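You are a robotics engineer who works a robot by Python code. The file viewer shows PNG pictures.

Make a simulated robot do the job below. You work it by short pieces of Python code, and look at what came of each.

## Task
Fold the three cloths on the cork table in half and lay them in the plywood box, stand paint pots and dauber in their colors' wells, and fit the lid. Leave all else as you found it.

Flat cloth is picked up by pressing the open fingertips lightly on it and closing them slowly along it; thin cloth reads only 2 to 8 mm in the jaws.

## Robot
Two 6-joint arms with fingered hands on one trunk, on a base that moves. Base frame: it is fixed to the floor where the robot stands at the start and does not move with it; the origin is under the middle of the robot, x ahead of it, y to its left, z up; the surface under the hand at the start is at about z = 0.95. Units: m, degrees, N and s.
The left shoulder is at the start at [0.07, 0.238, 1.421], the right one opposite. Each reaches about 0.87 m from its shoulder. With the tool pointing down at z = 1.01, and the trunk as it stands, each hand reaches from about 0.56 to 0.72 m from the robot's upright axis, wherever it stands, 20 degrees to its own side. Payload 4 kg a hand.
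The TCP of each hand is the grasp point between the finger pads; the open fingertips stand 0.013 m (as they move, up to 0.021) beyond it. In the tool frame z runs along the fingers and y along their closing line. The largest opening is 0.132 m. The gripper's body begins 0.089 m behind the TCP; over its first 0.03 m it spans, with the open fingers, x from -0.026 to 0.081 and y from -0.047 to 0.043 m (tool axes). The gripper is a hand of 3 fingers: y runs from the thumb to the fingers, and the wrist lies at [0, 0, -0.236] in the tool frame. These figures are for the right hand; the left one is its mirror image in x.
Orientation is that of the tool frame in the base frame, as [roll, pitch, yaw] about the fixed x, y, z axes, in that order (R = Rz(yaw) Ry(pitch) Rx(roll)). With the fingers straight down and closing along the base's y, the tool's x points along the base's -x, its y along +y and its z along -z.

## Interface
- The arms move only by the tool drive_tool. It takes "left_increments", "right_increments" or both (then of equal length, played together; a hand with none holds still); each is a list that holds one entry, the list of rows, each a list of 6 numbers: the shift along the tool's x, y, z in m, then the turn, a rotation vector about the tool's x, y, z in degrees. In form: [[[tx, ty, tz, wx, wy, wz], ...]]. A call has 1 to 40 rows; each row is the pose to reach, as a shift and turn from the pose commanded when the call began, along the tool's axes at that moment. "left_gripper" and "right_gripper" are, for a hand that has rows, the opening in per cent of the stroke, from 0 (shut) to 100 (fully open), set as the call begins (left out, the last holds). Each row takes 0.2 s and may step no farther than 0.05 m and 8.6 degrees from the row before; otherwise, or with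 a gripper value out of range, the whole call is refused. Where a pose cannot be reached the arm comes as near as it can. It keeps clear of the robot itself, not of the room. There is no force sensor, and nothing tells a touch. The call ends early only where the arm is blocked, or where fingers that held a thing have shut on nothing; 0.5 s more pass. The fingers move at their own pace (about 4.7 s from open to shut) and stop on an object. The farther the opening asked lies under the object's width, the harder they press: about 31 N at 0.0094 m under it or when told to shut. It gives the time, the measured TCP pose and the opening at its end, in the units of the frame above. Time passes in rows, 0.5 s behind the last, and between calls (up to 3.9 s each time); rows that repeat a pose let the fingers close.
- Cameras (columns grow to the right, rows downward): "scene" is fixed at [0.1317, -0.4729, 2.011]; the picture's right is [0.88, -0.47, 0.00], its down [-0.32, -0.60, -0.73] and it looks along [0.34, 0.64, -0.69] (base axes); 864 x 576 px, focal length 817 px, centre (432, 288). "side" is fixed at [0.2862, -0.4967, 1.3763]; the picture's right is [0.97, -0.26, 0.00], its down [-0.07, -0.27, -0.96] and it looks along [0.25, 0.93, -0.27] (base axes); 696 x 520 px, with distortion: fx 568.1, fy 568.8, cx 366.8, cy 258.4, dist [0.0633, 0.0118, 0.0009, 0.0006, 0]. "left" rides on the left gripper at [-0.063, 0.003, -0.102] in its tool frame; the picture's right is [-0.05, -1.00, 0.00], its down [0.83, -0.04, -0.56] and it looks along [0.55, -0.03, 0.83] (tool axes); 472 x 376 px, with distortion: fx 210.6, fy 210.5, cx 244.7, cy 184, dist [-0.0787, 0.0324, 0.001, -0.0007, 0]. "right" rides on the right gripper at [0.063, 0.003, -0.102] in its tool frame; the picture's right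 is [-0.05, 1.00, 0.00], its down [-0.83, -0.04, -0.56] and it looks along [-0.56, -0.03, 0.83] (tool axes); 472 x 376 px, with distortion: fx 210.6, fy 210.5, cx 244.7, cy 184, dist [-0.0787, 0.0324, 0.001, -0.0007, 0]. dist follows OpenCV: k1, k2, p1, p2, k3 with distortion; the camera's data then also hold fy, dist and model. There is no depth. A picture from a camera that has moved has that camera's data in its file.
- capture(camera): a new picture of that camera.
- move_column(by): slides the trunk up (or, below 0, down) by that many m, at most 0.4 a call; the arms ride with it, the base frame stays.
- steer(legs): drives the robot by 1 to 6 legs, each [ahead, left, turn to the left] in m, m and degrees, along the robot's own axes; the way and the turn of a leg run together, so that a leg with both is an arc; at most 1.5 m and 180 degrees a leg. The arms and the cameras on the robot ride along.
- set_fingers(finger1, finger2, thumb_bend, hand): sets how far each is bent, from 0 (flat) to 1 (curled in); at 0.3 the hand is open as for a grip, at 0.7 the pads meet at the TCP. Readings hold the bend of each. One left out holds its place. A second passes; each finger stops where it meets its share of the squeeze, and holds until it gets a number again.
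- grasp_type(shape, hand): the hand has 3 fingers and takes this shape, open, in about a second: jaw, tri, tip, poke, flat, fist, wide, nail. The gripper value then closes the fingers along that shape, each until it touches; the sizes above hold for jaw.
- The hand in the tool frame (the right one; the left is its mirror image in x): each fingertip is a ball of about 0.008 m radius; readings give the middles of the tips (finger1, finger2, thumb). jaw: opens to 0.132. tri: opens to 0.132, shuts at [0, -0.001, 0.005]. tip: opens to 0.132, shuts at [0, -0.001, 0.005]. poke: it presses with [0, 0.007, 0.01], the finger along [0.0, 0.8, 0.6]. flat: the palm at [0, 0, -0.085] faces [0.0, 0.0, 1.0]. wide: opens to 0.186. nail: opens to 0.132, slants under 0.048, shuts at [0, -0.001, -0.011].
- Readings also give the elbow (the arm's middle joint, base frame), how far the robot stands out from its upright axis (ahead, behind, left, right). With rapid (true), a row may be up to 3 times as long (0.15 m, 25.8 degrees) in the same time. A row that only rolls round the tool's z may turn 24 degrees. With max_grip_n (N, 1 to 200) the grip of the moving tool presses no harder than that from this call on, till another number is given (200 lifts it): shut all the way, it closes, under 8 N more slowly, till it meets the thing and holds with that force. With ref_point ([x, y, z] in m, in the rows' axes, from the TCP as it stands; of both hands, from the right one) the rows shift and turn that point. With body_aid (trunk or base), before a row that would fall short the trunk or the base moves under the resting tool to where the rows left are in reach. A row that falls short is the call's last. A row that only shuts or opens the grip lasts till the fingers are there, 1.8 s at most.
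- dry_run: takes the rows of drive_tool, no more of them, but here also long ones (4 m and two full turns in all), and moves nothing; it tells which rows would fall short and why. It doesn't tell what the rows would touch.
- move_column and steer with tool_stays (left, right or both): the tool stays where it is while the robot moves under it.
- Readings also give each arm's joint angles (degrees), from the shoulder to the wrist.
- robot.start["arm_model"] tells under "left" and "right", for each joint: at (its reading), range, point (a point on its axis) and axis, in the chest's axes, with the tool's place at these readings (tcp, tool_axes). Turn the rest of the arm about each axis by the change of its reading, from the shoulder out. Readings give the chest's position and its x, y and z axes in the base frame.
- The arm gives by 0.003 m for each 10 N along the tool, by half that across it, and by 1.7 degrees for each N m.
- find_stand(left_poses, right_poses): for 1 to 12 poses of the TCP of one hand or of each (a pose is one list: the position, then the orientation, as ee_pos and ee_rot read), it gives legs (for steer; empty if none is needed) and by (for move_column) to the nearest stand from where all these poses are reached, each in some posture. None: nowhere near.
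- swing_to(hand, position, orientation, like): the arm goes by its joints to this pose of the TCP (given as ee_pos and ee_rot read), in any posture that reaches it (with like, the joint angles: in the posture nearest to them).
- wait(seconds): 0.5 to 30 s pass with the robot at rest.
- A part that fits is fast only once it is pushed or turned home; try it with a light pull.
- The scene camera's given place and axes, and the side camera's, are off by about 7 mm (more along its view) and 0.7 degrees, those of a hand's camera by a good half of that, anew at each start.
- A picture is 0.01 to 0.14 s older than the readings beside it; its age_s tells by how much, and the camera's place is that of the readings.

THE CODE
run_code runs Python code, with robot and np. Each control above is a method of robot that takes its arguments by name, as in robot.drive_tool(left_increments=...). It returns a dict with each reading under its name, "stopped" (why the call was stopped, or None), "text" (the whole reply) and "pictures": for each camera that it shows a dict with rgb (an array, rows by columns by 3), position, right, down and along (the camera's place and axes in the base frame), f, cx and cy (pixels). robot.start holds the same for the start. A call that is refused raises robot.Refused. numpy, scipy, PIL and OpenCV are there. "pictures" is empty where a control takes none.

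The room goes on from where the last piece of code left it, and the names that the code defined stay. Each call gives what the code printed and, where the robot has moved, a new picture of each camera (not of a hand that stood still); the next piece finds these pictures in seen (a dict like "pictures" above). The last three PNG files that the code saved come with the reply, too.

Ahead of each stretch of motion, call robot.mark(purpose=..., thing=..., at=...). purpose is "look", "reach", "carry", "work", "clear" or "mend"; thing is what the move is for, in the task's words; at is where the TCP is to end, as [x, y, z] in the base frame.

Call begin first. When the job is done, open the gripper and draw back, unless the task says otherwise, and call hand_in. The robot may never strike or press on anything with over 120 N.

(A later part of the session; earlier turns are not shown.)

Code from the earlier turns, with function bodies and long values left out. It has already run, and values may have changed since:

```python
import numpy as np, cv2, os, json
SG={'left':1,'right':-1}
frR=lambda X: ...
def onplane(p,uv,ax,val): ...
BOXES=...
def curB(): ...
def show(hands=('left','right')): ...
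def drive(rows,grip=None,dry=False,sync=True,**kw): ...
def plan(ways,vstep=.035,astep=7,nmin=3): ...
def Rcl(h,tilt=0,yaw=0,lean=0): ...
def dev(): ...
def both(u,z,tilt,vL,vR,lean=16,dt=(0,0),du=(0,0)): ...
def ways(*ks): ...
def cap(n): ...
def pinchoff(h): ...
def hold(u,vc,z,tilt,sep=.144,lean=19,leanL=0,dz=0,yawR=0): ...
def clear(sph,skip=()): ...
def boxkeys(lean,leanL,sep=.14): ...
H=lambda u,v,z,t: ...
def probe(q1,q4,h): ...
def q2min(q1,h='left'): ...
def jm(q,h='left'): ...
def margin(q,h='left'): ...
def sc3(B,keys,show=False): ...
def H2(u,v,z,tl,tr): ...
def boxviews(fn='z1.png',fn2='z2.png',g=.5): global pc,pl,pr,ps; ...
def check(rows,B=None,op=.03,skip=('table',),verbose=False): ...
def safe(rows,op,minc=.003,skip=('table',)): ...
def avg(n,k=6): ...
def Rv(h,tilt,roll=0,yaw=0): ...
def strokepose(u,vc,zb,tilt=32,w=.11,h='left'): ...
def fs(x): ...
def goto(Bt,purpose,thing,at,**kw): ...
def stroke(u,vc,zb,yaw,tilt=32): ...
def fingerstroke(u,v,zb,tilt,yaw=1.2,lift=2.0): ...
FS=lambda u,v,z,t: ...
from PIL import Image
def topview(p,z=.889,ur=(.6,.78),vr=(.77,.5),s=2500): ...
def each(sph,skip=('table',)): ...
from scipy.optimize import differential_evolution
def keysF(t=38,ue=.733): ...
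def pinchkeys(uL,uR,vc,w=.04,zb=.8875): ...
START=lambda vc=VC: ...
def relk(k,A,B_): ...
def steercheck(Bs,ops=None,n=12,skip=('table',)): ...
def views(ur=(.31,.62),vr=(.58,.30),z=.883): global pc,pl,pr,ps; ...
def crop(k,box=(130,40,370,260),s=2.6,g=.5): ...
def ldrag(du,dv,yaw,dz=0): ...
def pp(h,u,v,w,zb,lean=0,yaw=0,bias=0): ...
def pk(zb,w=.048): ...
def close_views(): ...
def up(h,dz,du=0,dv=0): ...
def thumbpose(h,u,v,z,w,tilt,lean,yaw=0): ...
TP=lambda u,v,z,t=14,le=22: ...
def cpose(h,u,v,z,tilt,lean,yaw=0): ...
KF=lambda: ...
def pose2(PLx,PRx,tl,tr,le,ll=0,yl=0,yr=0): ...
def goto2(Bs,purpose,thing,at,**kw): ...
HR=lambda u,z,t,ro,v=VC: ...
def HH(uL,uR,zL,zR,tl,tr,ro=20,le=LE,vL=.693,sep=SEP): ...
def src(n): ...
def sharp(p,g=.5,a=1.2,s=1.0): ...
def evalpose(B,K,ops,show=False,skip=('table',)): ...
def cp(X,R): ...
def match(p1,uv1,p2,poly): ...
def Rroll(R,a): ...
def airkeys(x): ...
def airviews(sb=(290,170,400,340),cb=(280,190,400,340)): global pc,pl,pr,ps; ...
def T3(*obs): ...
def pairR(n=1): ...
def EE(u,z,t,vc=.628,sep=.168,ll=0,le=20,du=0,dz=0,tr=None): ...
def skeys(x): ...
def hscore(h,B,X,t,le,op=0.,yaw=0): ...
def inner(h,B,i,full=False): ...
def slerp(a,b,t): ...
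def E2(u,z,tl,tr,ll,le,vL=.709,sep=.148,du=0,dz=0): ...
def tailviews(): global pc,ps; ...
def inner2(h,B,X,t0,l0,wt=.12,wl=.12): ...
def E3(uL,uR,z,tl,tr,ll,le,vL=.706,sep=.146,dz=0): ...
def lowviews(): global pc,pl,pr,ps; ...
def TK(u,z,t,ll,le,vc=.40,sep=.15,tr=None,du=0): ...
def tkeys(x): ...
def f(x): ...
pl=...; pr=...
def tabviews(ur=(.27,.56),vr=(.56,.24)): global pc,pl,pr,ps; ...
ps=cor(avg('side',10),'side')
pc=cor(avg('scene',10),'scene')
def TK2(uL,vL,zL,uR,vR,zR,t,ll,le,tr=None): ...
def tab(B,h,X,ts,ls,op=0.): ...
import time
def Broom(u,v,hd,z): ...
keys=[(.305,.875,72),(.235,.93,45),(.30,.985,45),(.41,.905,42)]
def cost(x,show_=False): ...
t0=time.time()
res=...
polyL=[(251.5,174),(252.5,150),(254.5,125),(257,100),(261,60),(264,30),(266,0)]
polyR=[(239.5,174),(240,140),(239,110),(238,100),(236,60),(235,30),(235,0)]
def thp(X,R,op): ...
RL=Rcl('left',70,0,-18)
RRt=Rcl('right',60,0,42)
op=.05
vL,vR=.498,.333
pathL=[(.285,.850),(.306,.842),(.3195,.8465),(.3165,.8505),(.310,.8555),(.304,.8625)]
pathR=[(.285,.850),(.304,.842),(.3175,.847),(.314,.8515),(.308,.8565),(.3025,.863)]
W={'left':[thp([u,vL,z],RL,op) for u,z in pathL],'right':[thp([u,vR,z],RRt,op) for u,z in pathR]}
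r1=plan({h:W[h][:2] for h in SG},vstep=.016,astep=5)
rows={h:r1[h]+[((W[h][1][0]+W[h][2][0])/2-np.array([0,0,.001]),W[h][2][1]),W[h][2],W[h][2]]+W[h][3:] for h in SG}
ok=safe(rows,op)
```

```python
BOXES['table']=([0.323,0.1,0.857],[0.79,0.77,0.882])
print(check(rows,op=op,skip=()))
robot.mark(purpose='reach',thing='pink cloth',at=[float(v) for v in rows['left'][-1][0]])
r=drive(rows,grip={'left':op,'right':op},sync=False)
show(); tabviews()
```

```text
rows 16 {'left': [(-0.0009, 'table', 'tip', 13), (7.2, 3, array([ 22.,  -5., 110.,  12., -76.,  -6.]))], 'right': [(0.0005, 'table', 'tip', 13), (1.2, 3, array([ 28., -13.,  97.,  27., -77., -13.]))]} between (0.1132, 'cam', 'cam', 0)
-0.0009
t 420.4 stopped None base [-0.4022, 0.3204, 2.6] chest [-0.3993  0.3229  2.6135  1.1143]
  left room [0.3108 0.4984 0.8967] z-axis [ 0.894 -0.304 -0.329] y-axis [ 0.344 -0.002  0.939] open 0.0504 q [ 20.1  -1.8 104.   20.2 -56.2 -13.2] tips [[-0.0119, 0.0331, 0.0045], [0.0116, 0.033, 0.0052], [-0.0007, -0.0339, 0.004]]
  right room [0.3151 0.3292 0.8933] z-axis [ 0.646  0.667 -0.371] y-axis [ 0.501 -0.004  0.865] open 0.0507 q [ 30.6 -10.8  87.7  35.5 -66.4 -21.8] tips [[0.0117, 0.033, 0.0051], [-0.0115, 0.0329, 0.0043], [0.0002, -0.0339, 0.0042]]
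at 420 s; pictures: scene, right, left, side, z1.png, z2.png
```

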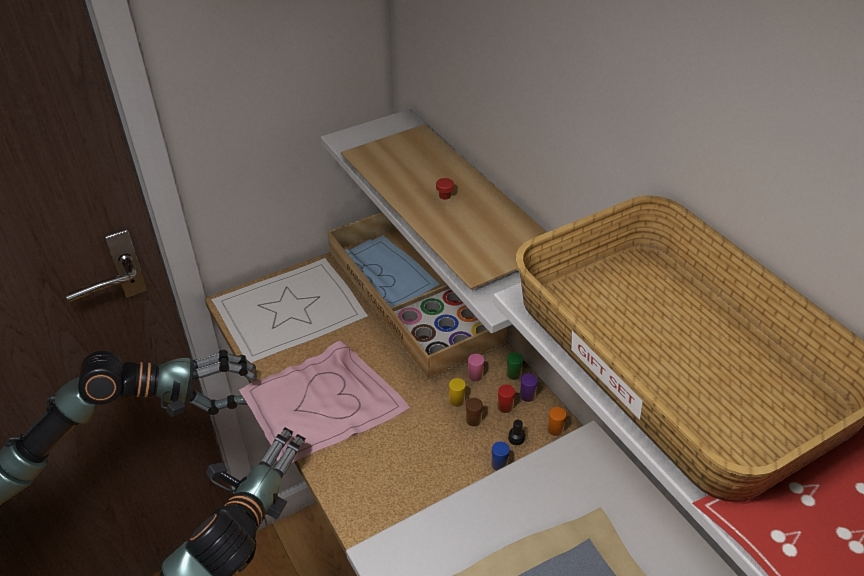

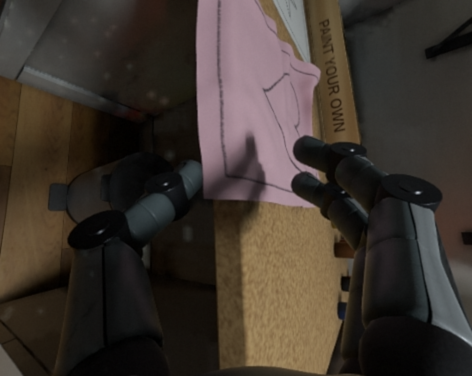

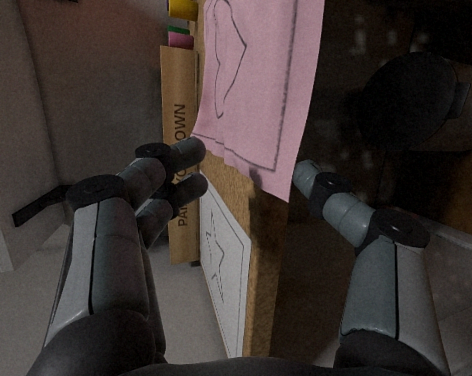

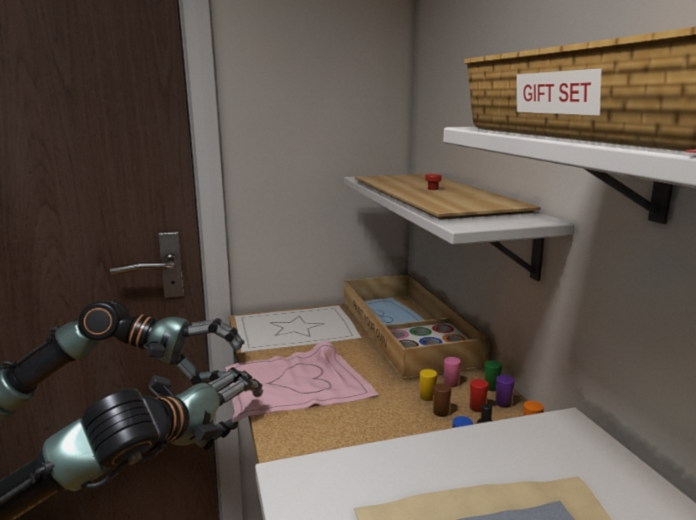

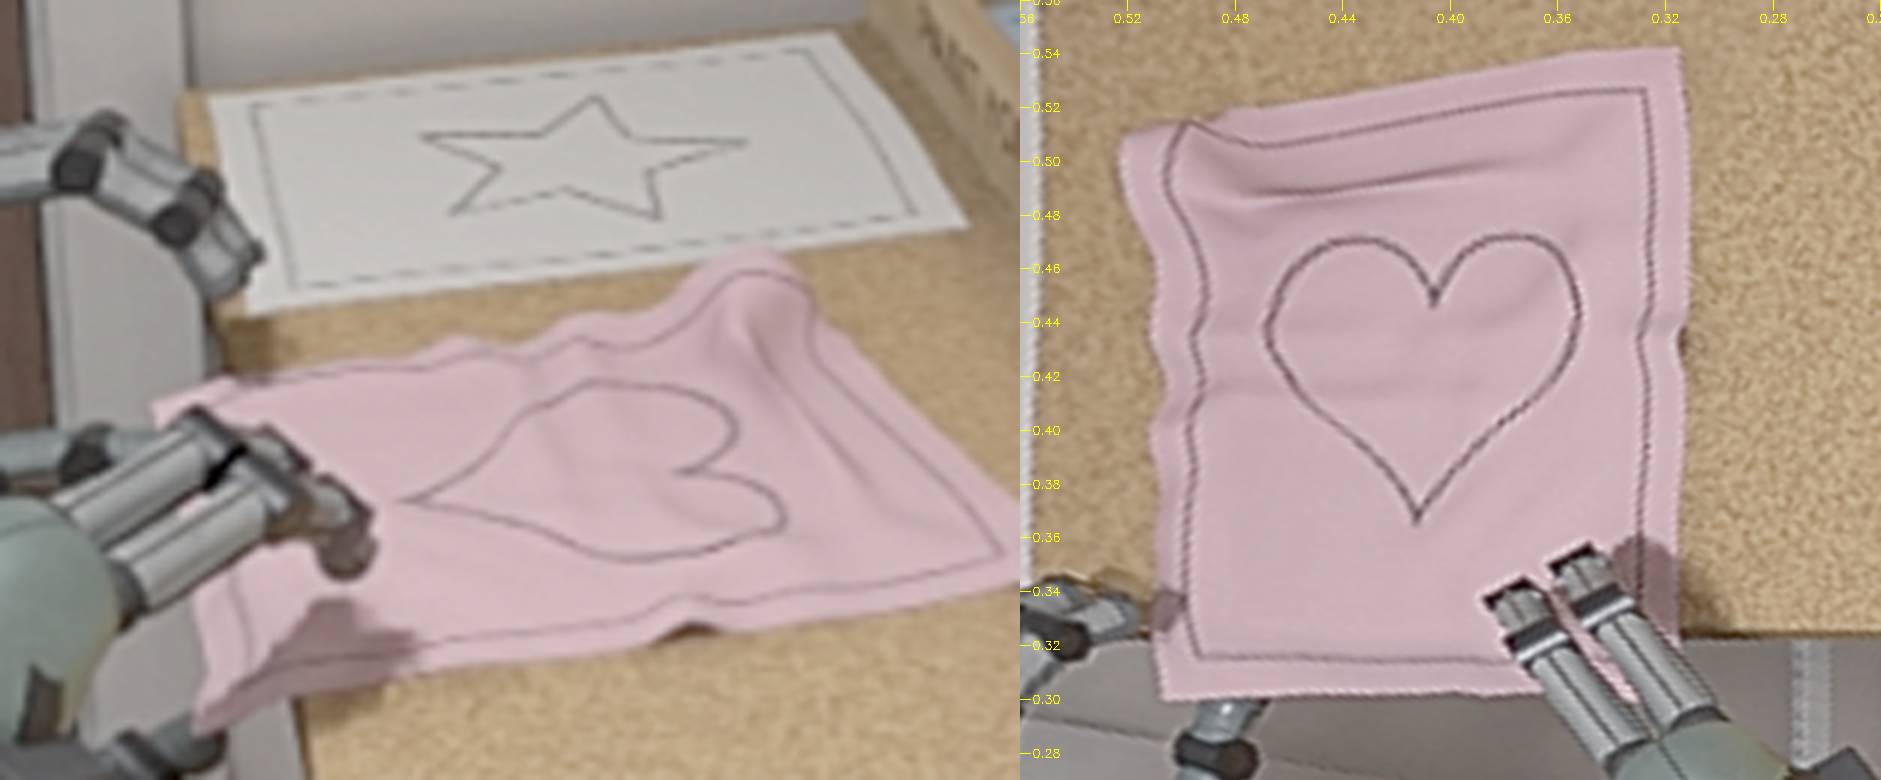

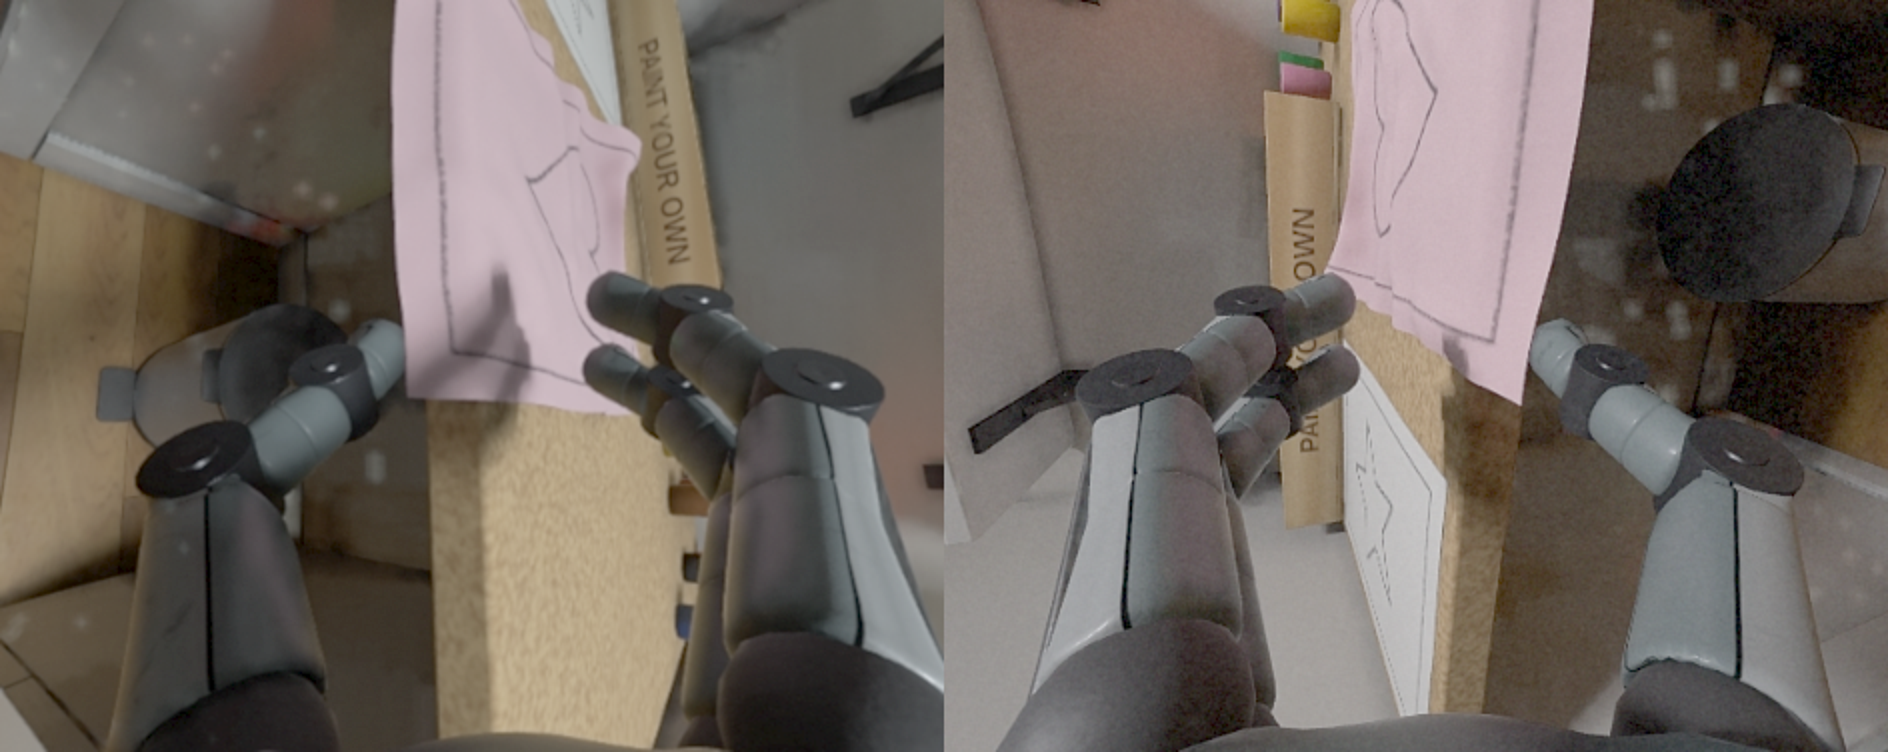

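```python
n=10; rows={}
for h,R,v,u0,z0 in (('left',RL,vL-.001,.304,.8625),('right',RRt,vR+.001,.3025,.863)):
    rr=[]
    for i in range(n):
        o=max(0,.05-.0056*(i+1)); f=(i+1)/n
        u=np.interp(f,[0,.35,1],[u0,.3115,.3105]); z=np.interp(f,[0,.35,1],[z0,.867,.881])
        rr.append(thp([u,v,z],R,o))
    rows[h]=rr+[rr[-1]]
check(rows,op=0,skip=()); print(check({h:rows[h][-2:] for h in rows},op=0,skip=()))
if safe(rows,.03):
    robot.mark(purpose='reach',thing='pink cloth',at=[float(v) for v in rows['left'][-1][0]])
    r=drive(rows,grip={'left':0,'right':0},sync=False)
    show(); tabviews()
```

```text
rows 11 {'left': [(-0.0032, 'table', 'tip', 3), (9.2, 8, array([ 19.,  -2., 103.,  21., -55., -14.]))], 'right': [(-0.0055, 'table', 'tip', 2), (3.8, 8, array([ 30., -11.,  88.,  35., -66., -23.]))]} between (0.1226, 'cam', 'cam', 5)
  rows 2 {'left': [(0.0025, 'table', 'tip', 0), (9.2, 0, array([ 19.,  -2., 104.,  21., -55., -14.]))], 'right': [(0.0005, 'table', 'tip', 0), (3.8, 0, array([ 30., -11.,  88.,  35., -66., -22.]))]} between (0.1226, 'cam', 'cam', 0)
0.0005
  rows 11 {'left': [(0.112, 'handle', 'wrist', 0), (9.2, 8, array([ 19.,  -2., 103.,  21., -55., -14.]))], 'right': [(0.1162, 'white', 'wrist', 2), (3.8, 8, array([ 30., -11.,  88.,  35., -66., -23.]))]} between (0.1226, 'cam', 'cam', 5)
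t 423.1 stopped None base [-0.4021, 0.3204, 2.6] chest [-0.3993  0.3227  2.6135  1.1143]
  left room [0.3087 0.4966 0.8913] z-axis [ 0.894 -0.304 -0.329] y-axis [ 0.345 -0.     0.939] open 0.0 q [ 19.3  -2.1 104.1  20.2 -55.6 -13.6] tips [[-0.0125, 0.0071, 0.0059], [0.0124, 0.0066, 0.0063], [0.0, -0.0046, 0.0047]]
  right room [0.3113 0.3303 0.8902] z-axis [ 0.645  0.668 -0.371] y-axis [ 0.501 -0.003  0.865] open 0.0 q [ 29.7 -11.1  88.4  35.3 -66.4 -22.1] tips [[0.012, 0.005, 0.0063], [-0.0113, 0.0058, 0.007], [-0.0001, -0.0079, 0.0063]]
at 424 s; pictures: scene, right, left, side, z1.png, z2.png
```

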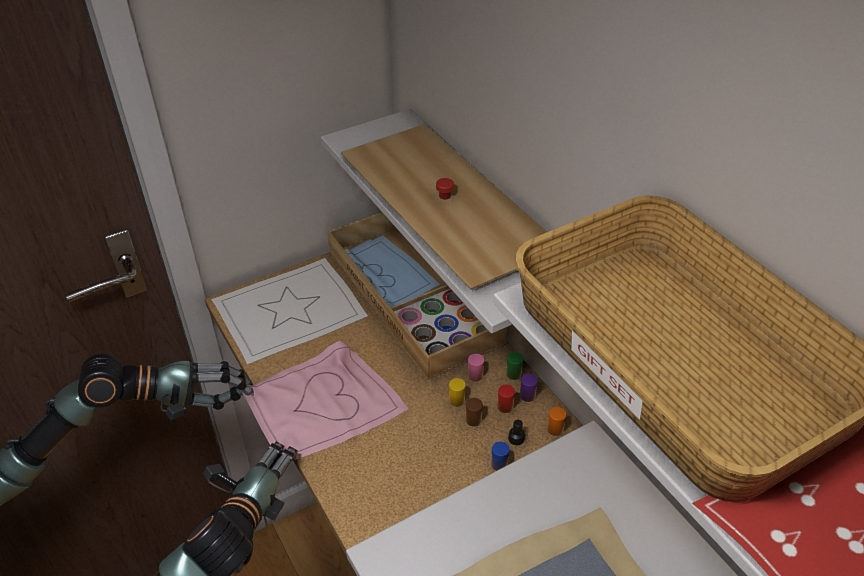

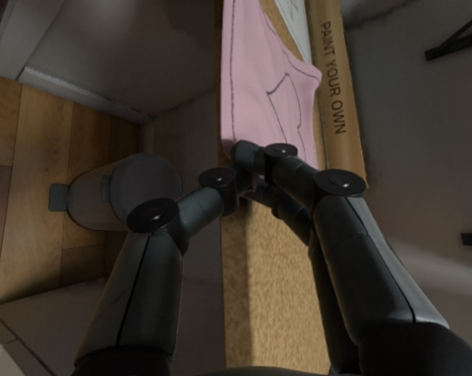

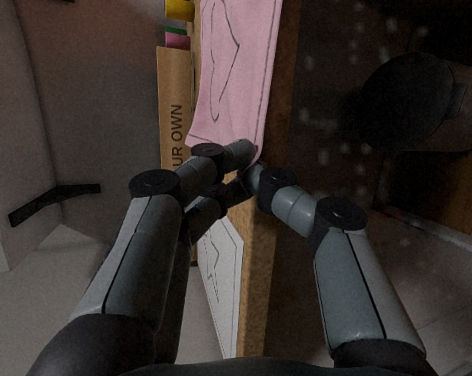

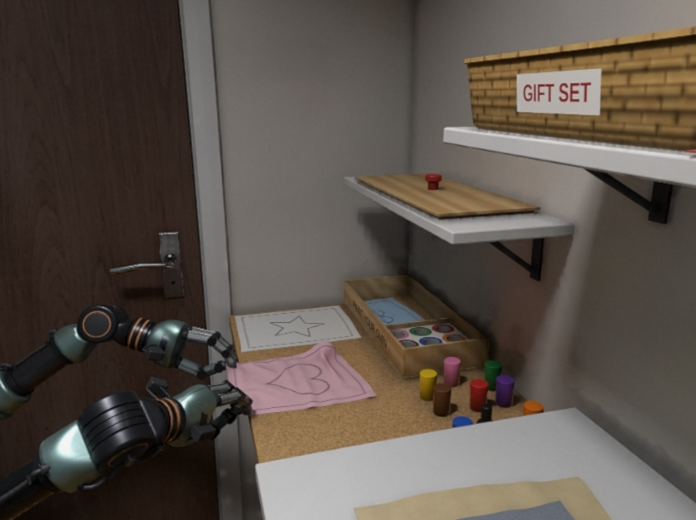

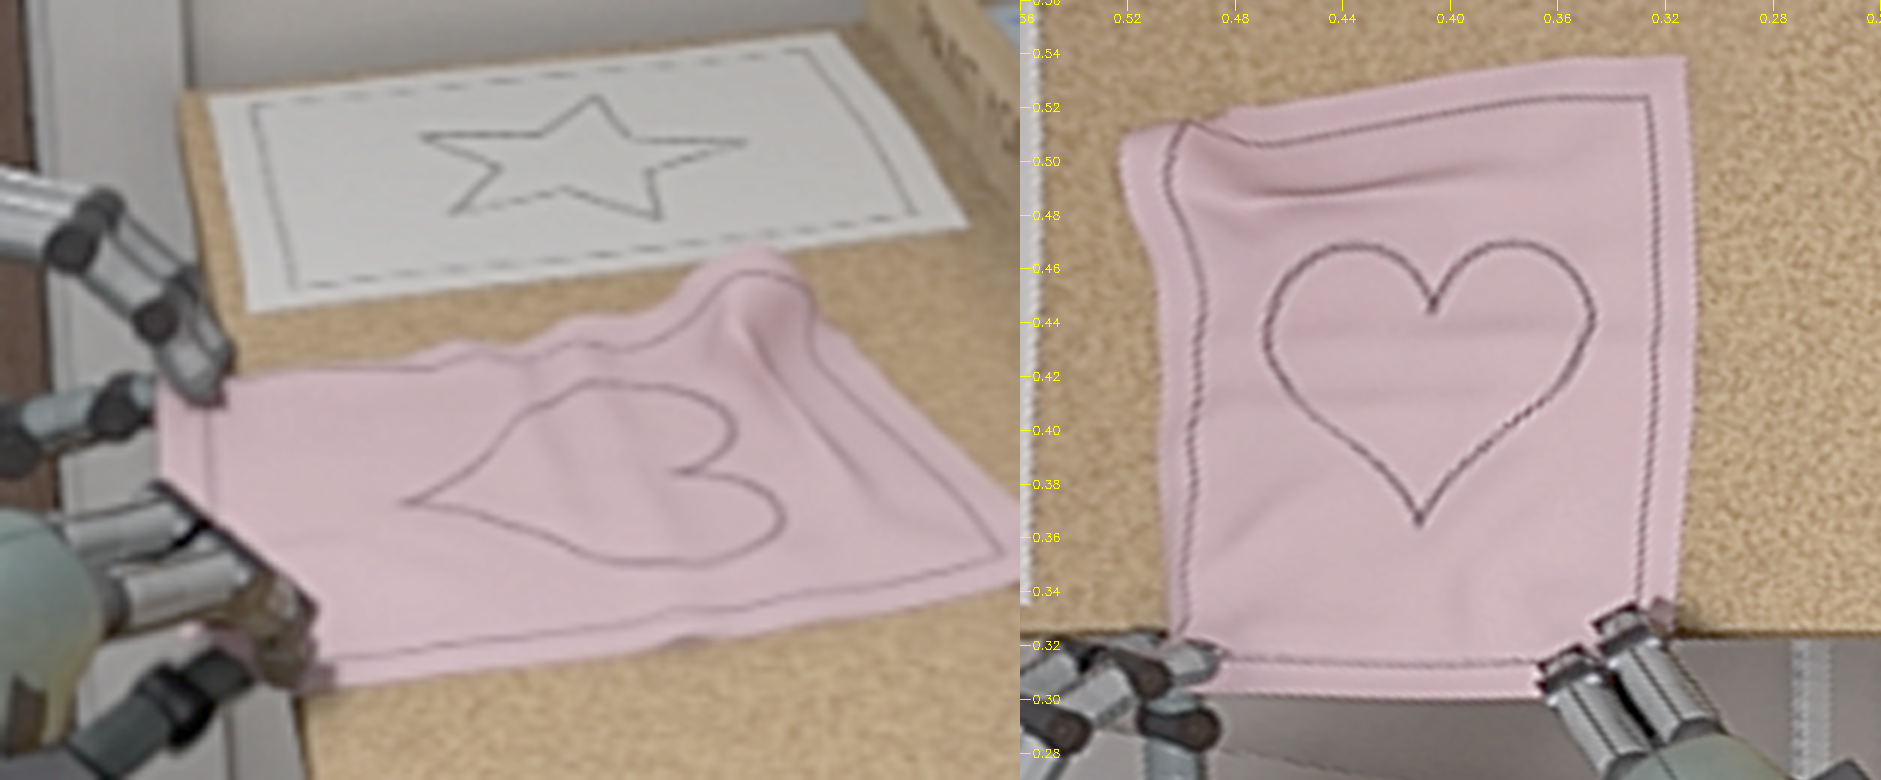

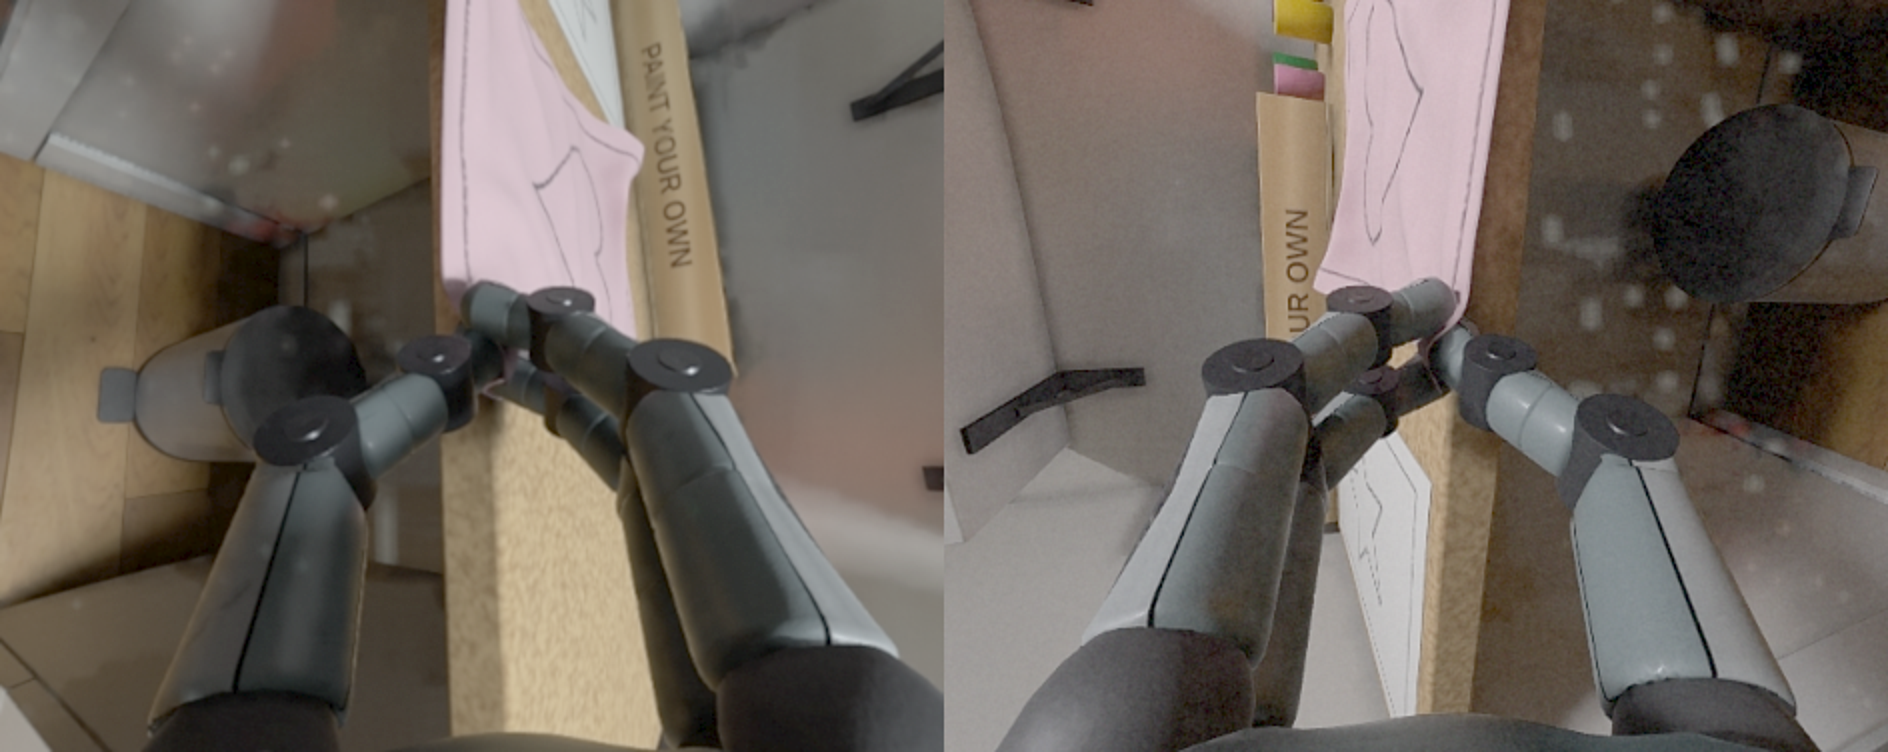

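```python
def KK(u,z,tl,tr,sep=.160,vc=.4155,ll=-18,le=42,du=0,dz=0):
    return {'left':cp([u+du/2,vc+sep/2,z+dz/2],Rcl('left',tl,0,ll)),'right':cp([u-du/2,vc-sep/2,z-dz/2],Rcl('right',tr,0,le))}
rows=plan(ways(KK(.285,.905,58,52,.161),KK(.255,.94,45,42),KK(.243,.98,37,35)),vstep=.012,astep=4)
if safe(rows,0):
    robot.mark(purpose='work',thing='pink cloth',at=[float(v) for v in rows['left'][-1][0]])
    r=drive(rows,sync=False)
    show(); dev(); tabviews(ur=(.22,.51))
```

```text
rows 14 {'left': [(0.1093, 'handle', 'wrist', 2), (2.1, 13, array([  43.,   -2.,  108.,   18., -113.,    7.]))], 'right': [(0.1247, 'white', 'wrist', 0), (2.2, 5, array([ 31., -13.,  97.,  29., -83.,  -8.]))]} between (0.1188, 'cam', 'cam', 9)
t 431.5 stopped None base [-0.4021, 0.3204, 2.6] chest [-0.3988  0.3229  2.6135  1.1143]
  left room [0.2393 0.4959 0.9843] z-axis [ 0.572 -0.308 -0.76 ] y-axis [0.8   0.002 0.601] open 0.0 q [  43.6   -2.3  107.9   17.2 -113.3    7.2] tips [[-0.0128, 0.0049, 0.0052], [0.0118, 0.0035, 0.0051], [-0.0004, -0.0011, 0.0039]]
  right room [0.24   0.3311 0.9824] z-axis [ 0.429  0.668 -0.608] y-axis [ 0.819 -0.004  0.573] open 0.0 q [  41.9  -13.4   99.1   29.3 -102.6    9.2] tips [[0.0128, -0.0013, 0.0038], [-0.0126, 0.001, 0.0058], [0.0006, -0.0005, 0.0032]]
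   left meas-cmd mm [-1.1 -1.   0.8] deg [0.  0.1 0.1] tips [[0.2438, 0.4821, 0.9865], [0.2472, 0.5056, 0.9796], [0.2406, 0.4943, 0.9808]]
   right meas-cmd mm [-1.1 -1.3 -0.4] deg [ 0.1  0.  -0.2] tips [[0.2357, 0.3432, 0.9864], [0.2481, 0.3256, 0.9725], [0.2407, 0.3337, 0.9805]]
at 433 s; pictures: scene, right, left, side, z1.png, z2.png
```

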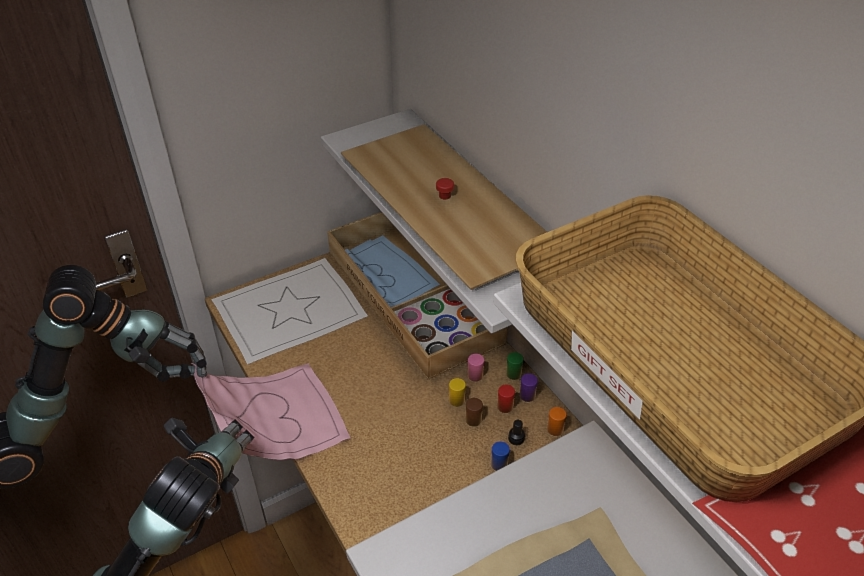

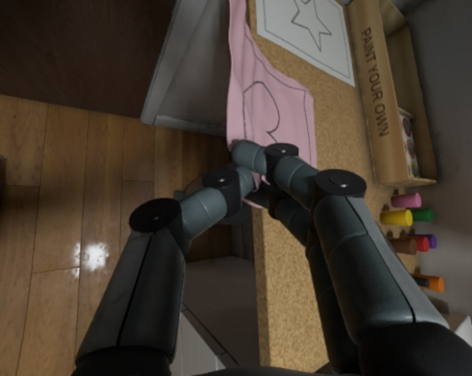

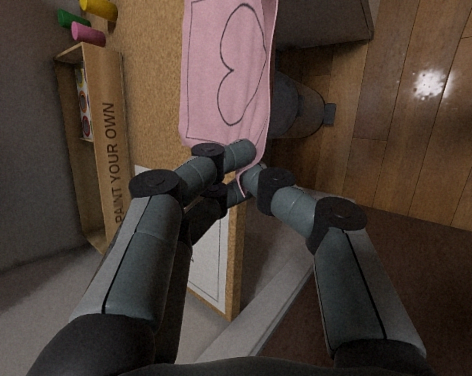

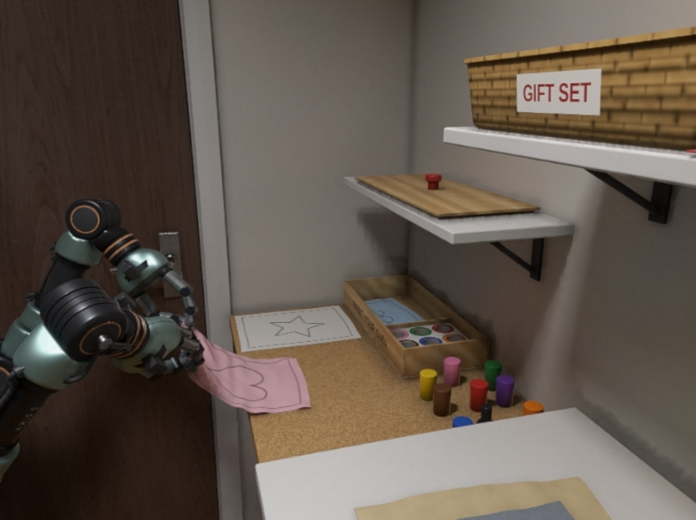

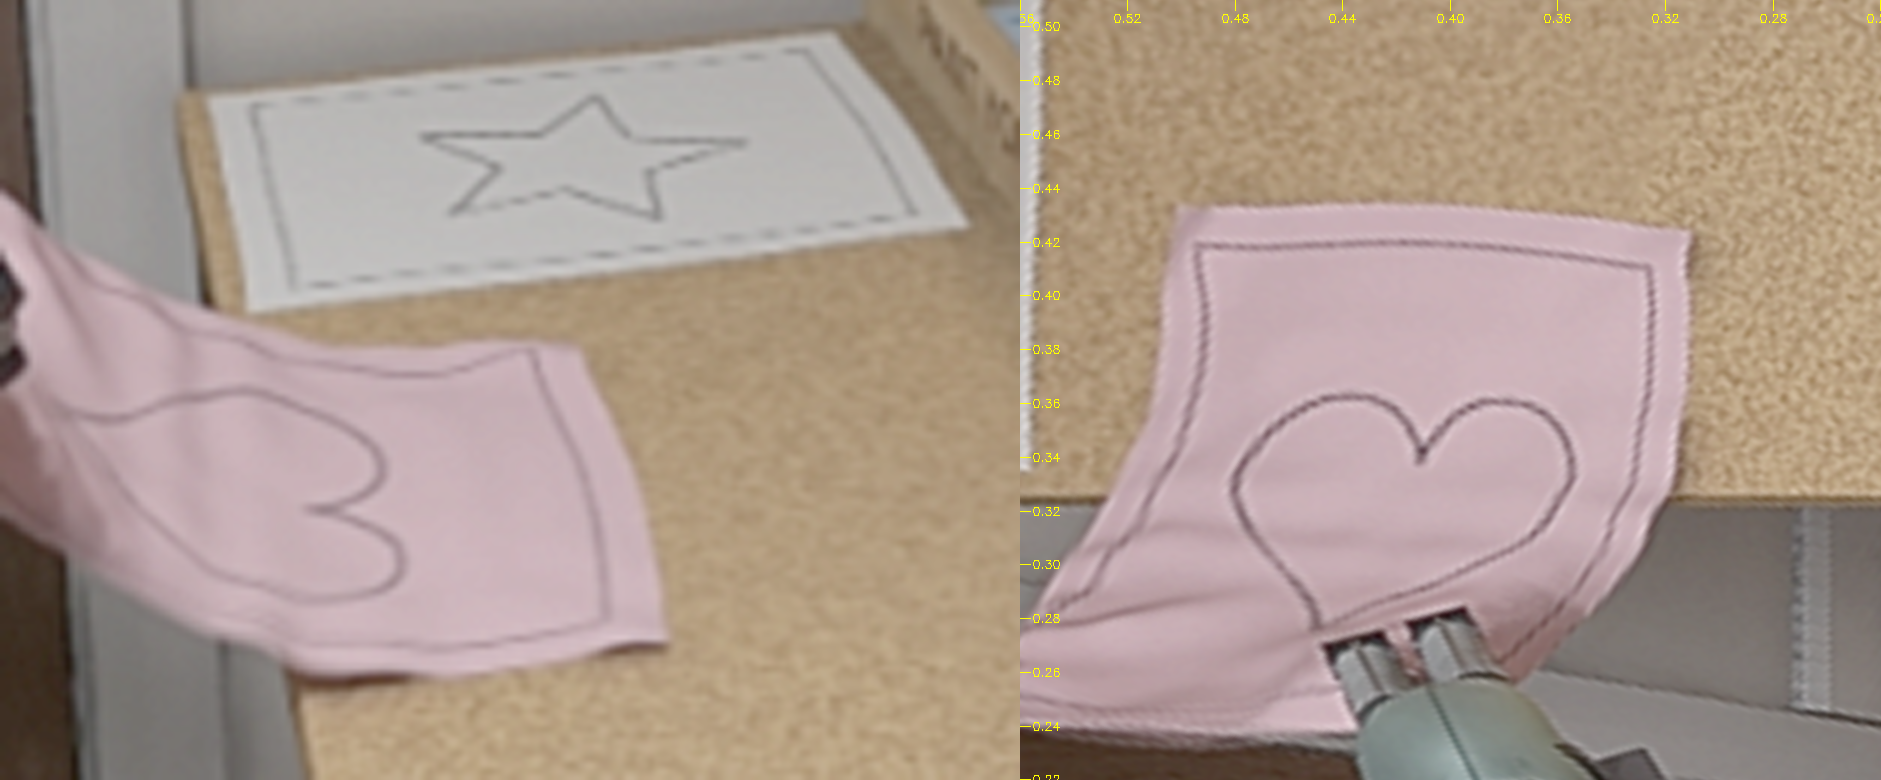

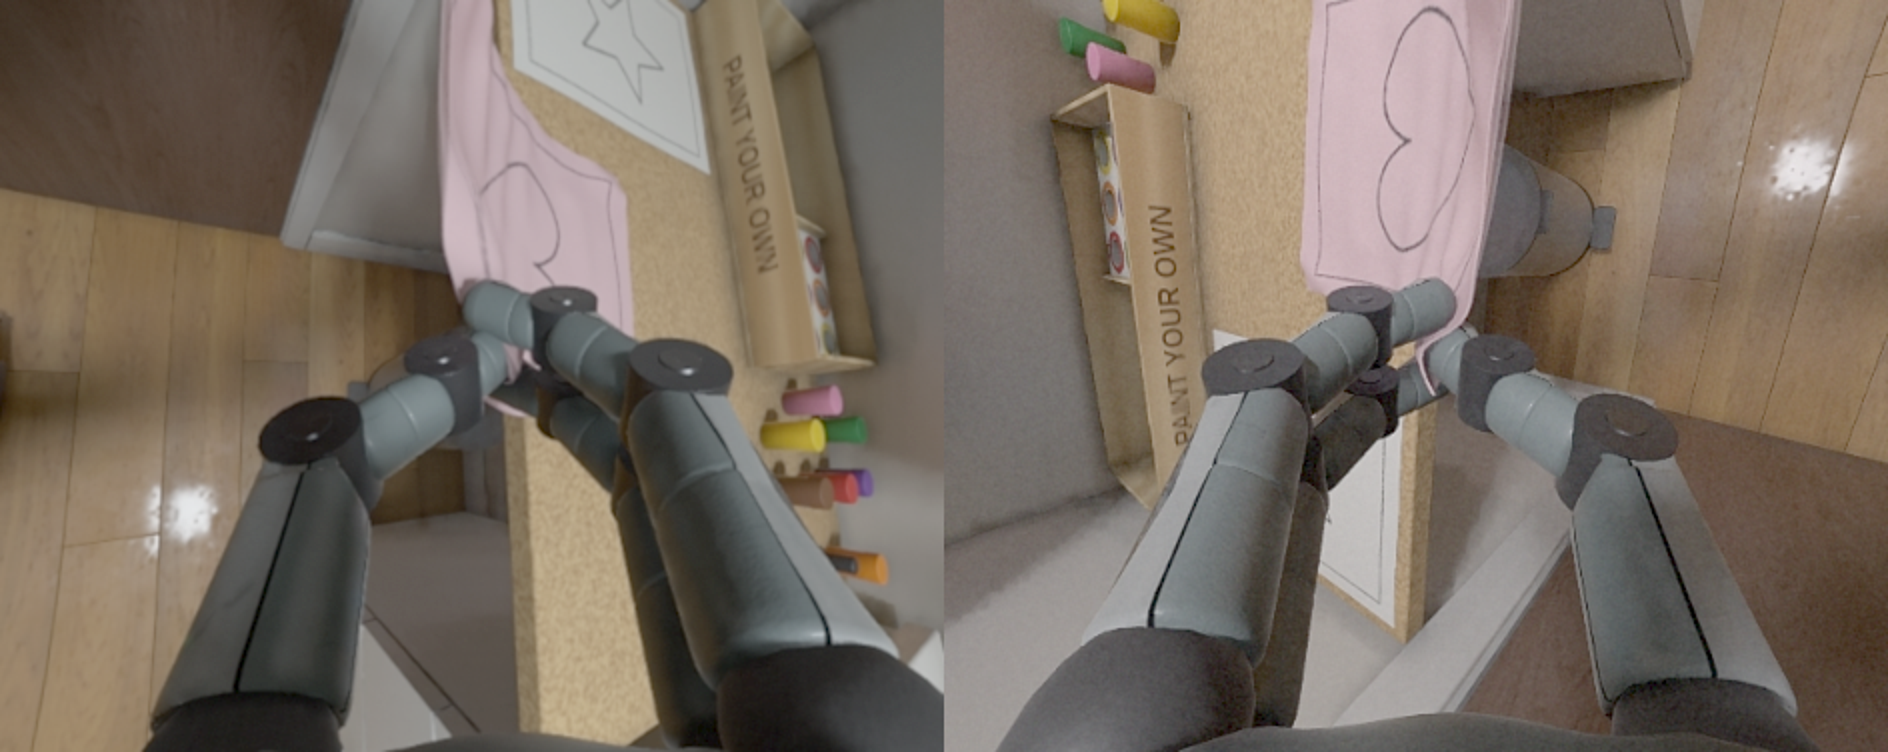

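```python
a=cv2.resize(sharp(ps,.55,.9)['rgb'][345:380,270:320],(900,630),interpolation=cv2.INTER_CUBIC); b=cv2.resize(sharp(pc,.55,.9)['rgb'][352:387,280:330],(900,630),interpolation=cv2.INTER_CUBIC)
Image.fromarray(np.hstack([a,b])).save('z1.png')
a=cv2.resize(sharp(pr,.55,.7)['rgb'][60:130,260:330],(840,840),interpolation=cv2.INTER_CUBIC); b=cv2.resize(sharp(pl,.55,.7)['rgb'][100:170,160:230],(840,840),interpolation=cv2.INTER_CUBIC)
Image.fromarray(np.hstack([a,b])).save('z2.png')
print(T3((ps,(289,358.3)),(pr,(305.5,90.5)),(pl,(186.5,137.5))), T3((ps,(297,357.8)),(pr,(313.5,97)),(pl,(179,133))))
```

```text
(array([0.4191, 0.4917, 0.8856]), np.float64(1.5)) (array([0.4342, 0.4855, 0.8873]), np.float64(1.5))
at 433 s; pictures: z1.png, z2.png
```

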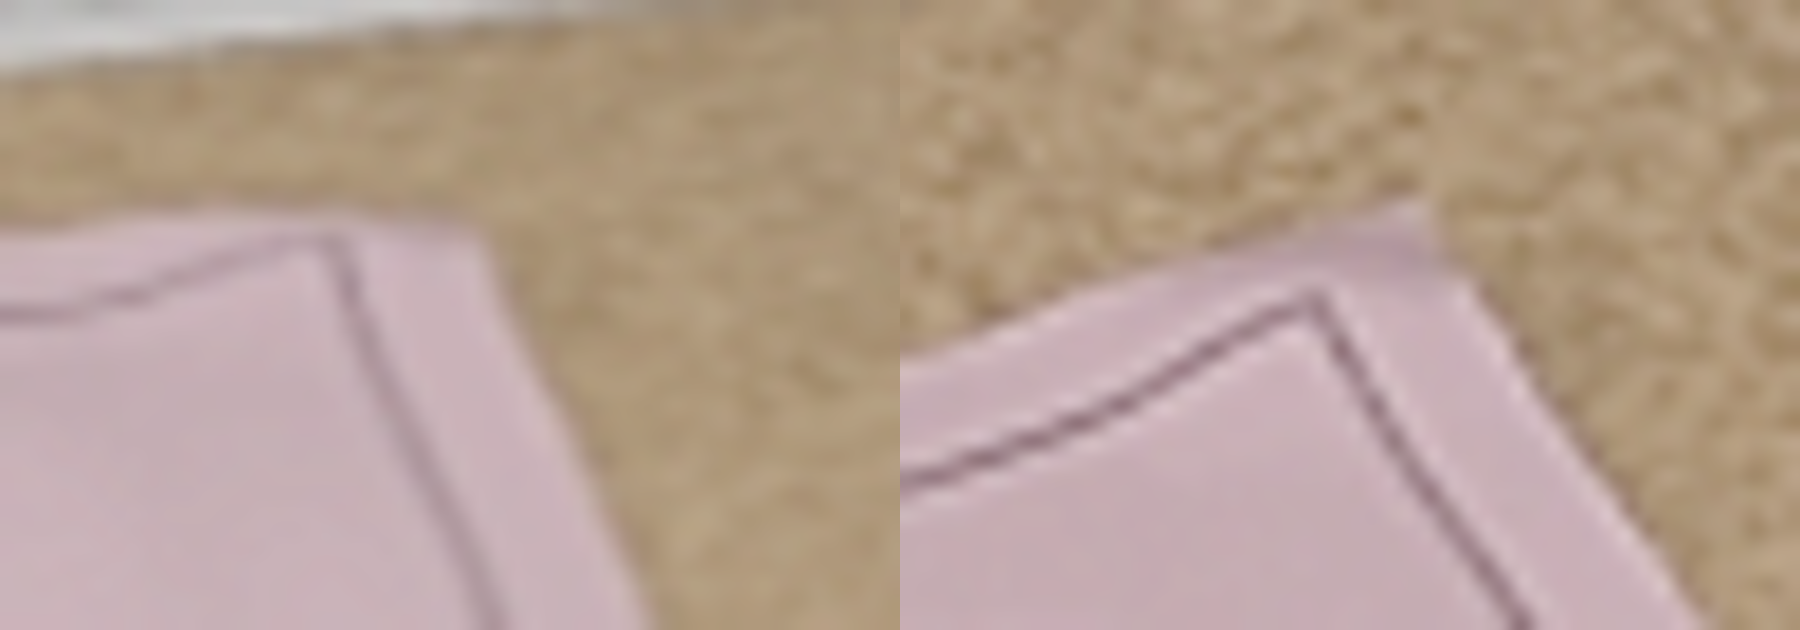

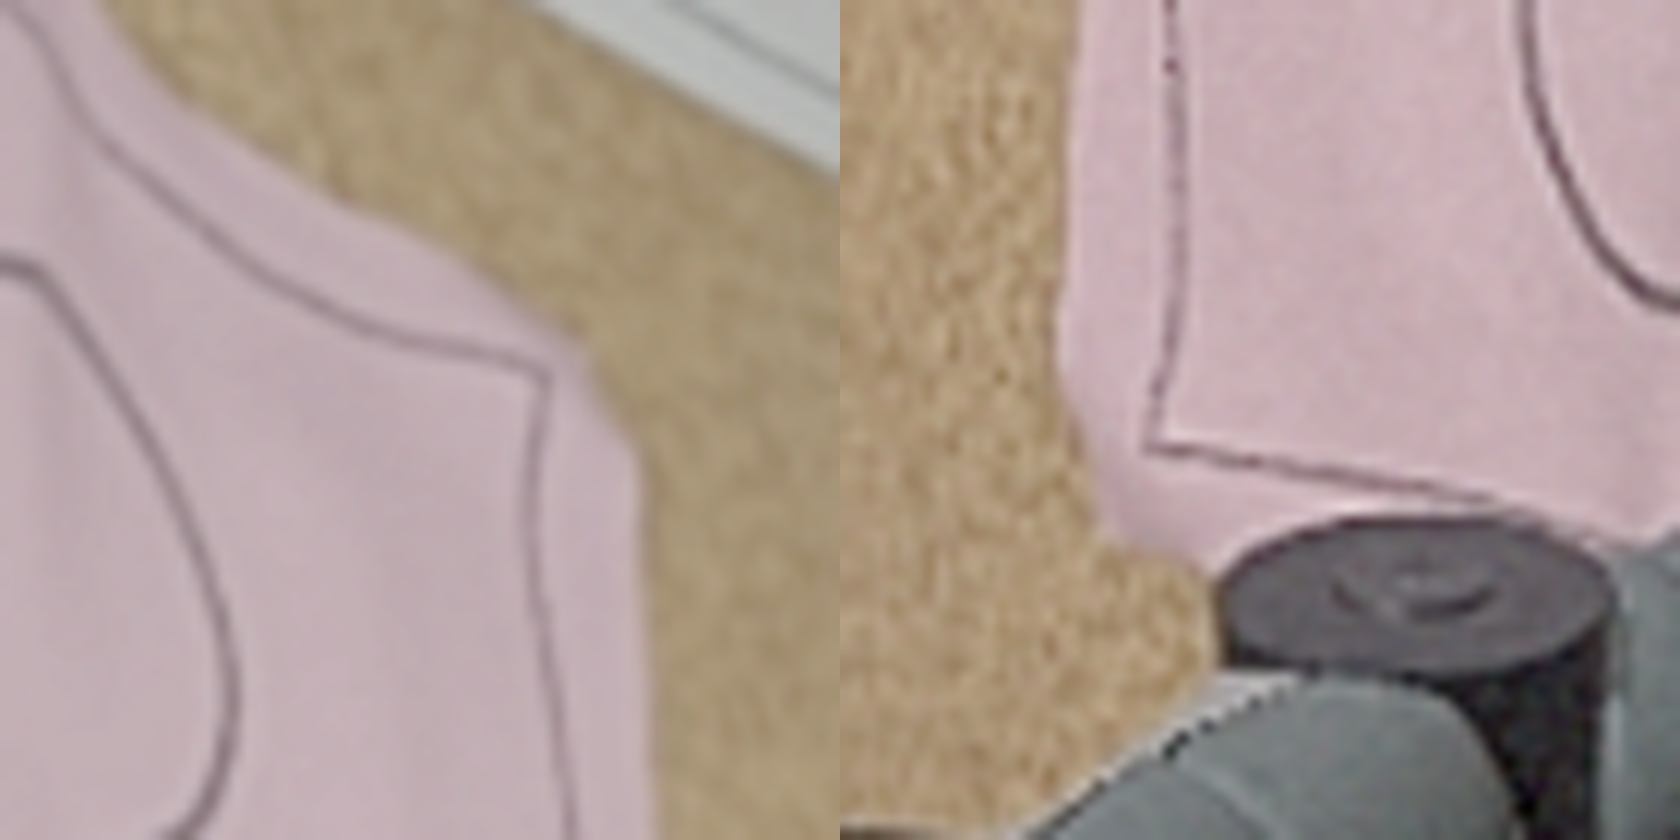

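```python
ks=[KK(.243,.991,41,36,du=-.005,dz=.008),KK(.27,.998,39,35,vc=.414),KK(.312,.985,36,34,vc=.413),KK(.35,.955,34,33,vc=.412),KK(.378,.915,33,32,vc=.411)]
rows=plan(ways(*ks),vstep=.012,astep=4)
if safe(rows,0,skip=()):
    robot.mark(purpose='work',thing='pink cloth',at=[float(v) for v in rows['left'][-1][0]])
    r=drive(rows,sync=False)
    show(); dev(); tabviews(ur=(.22,.51))
```

```text
rows 20 {'left': [(0.0195, 'table', 'tip', 19), (2.3, 0, array([  43.,   -2.,  108.,   17., -113.,    7.]))], 'right': [(0.0197, 'table', 'tip', 19), (5.0, 0, array([  42.,  -14.,   99.,   29., -103.,    9.]))]} between (0.1188, 'cam', 'cam', 16)
t 440.5 stopped None base [-0.4021, 0.3204, 2.6] chest [-0.3979  0.3229  2.6138  1.1142]
  left room [0.375  0.4911 0.9189] z-axis [ 0.52  -0.309 -0.796] y-axis [ 0.837 -0.003  0.547] open 0.0 q [ 57.   -1.8  65.6  16.4 -89.1   0.1] tips [[-0.0128, 0.0049, 0.0052], [0.0118, 0.0035, 0.0051], [-0.0004, -0.0011, 0.0039]]
  right room [0.3757 0.3271 0.9173] z-axis [ 0.394  0.669 -0.63 ] y-axis [0.847 0.001 0.531] open 0.0 q [ 60.7  -6.8  50.1  36.6 -78.6  -4.2] tips [[0.012, -0.0019, 0.0041], [-0.0126, 0.001, 0.0058], [0.0006, -0.0005, 0.0032]]
   left meas-cmd mm [-0.6 -1.3  0.2] deg [ 0.1 -0.2 -0.1] tips [[0.3796, 0.4773, 0.9207], [0.3826, 0.5008, 0.9137], [0.376, 0.4895, 0.9153]]
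   right meas-cmd mm [-0.5 -0.9 -0.6] deg [-0.1 -0.1  0.1] tips [[0.3715, 0.3387, 0.9205], [0.3833, 0.3216, 0.907], [0.3763, 0.3296, 0.9154]]
at 442 s; pictures: scene, right, left, side, z1.png, z2.png
```

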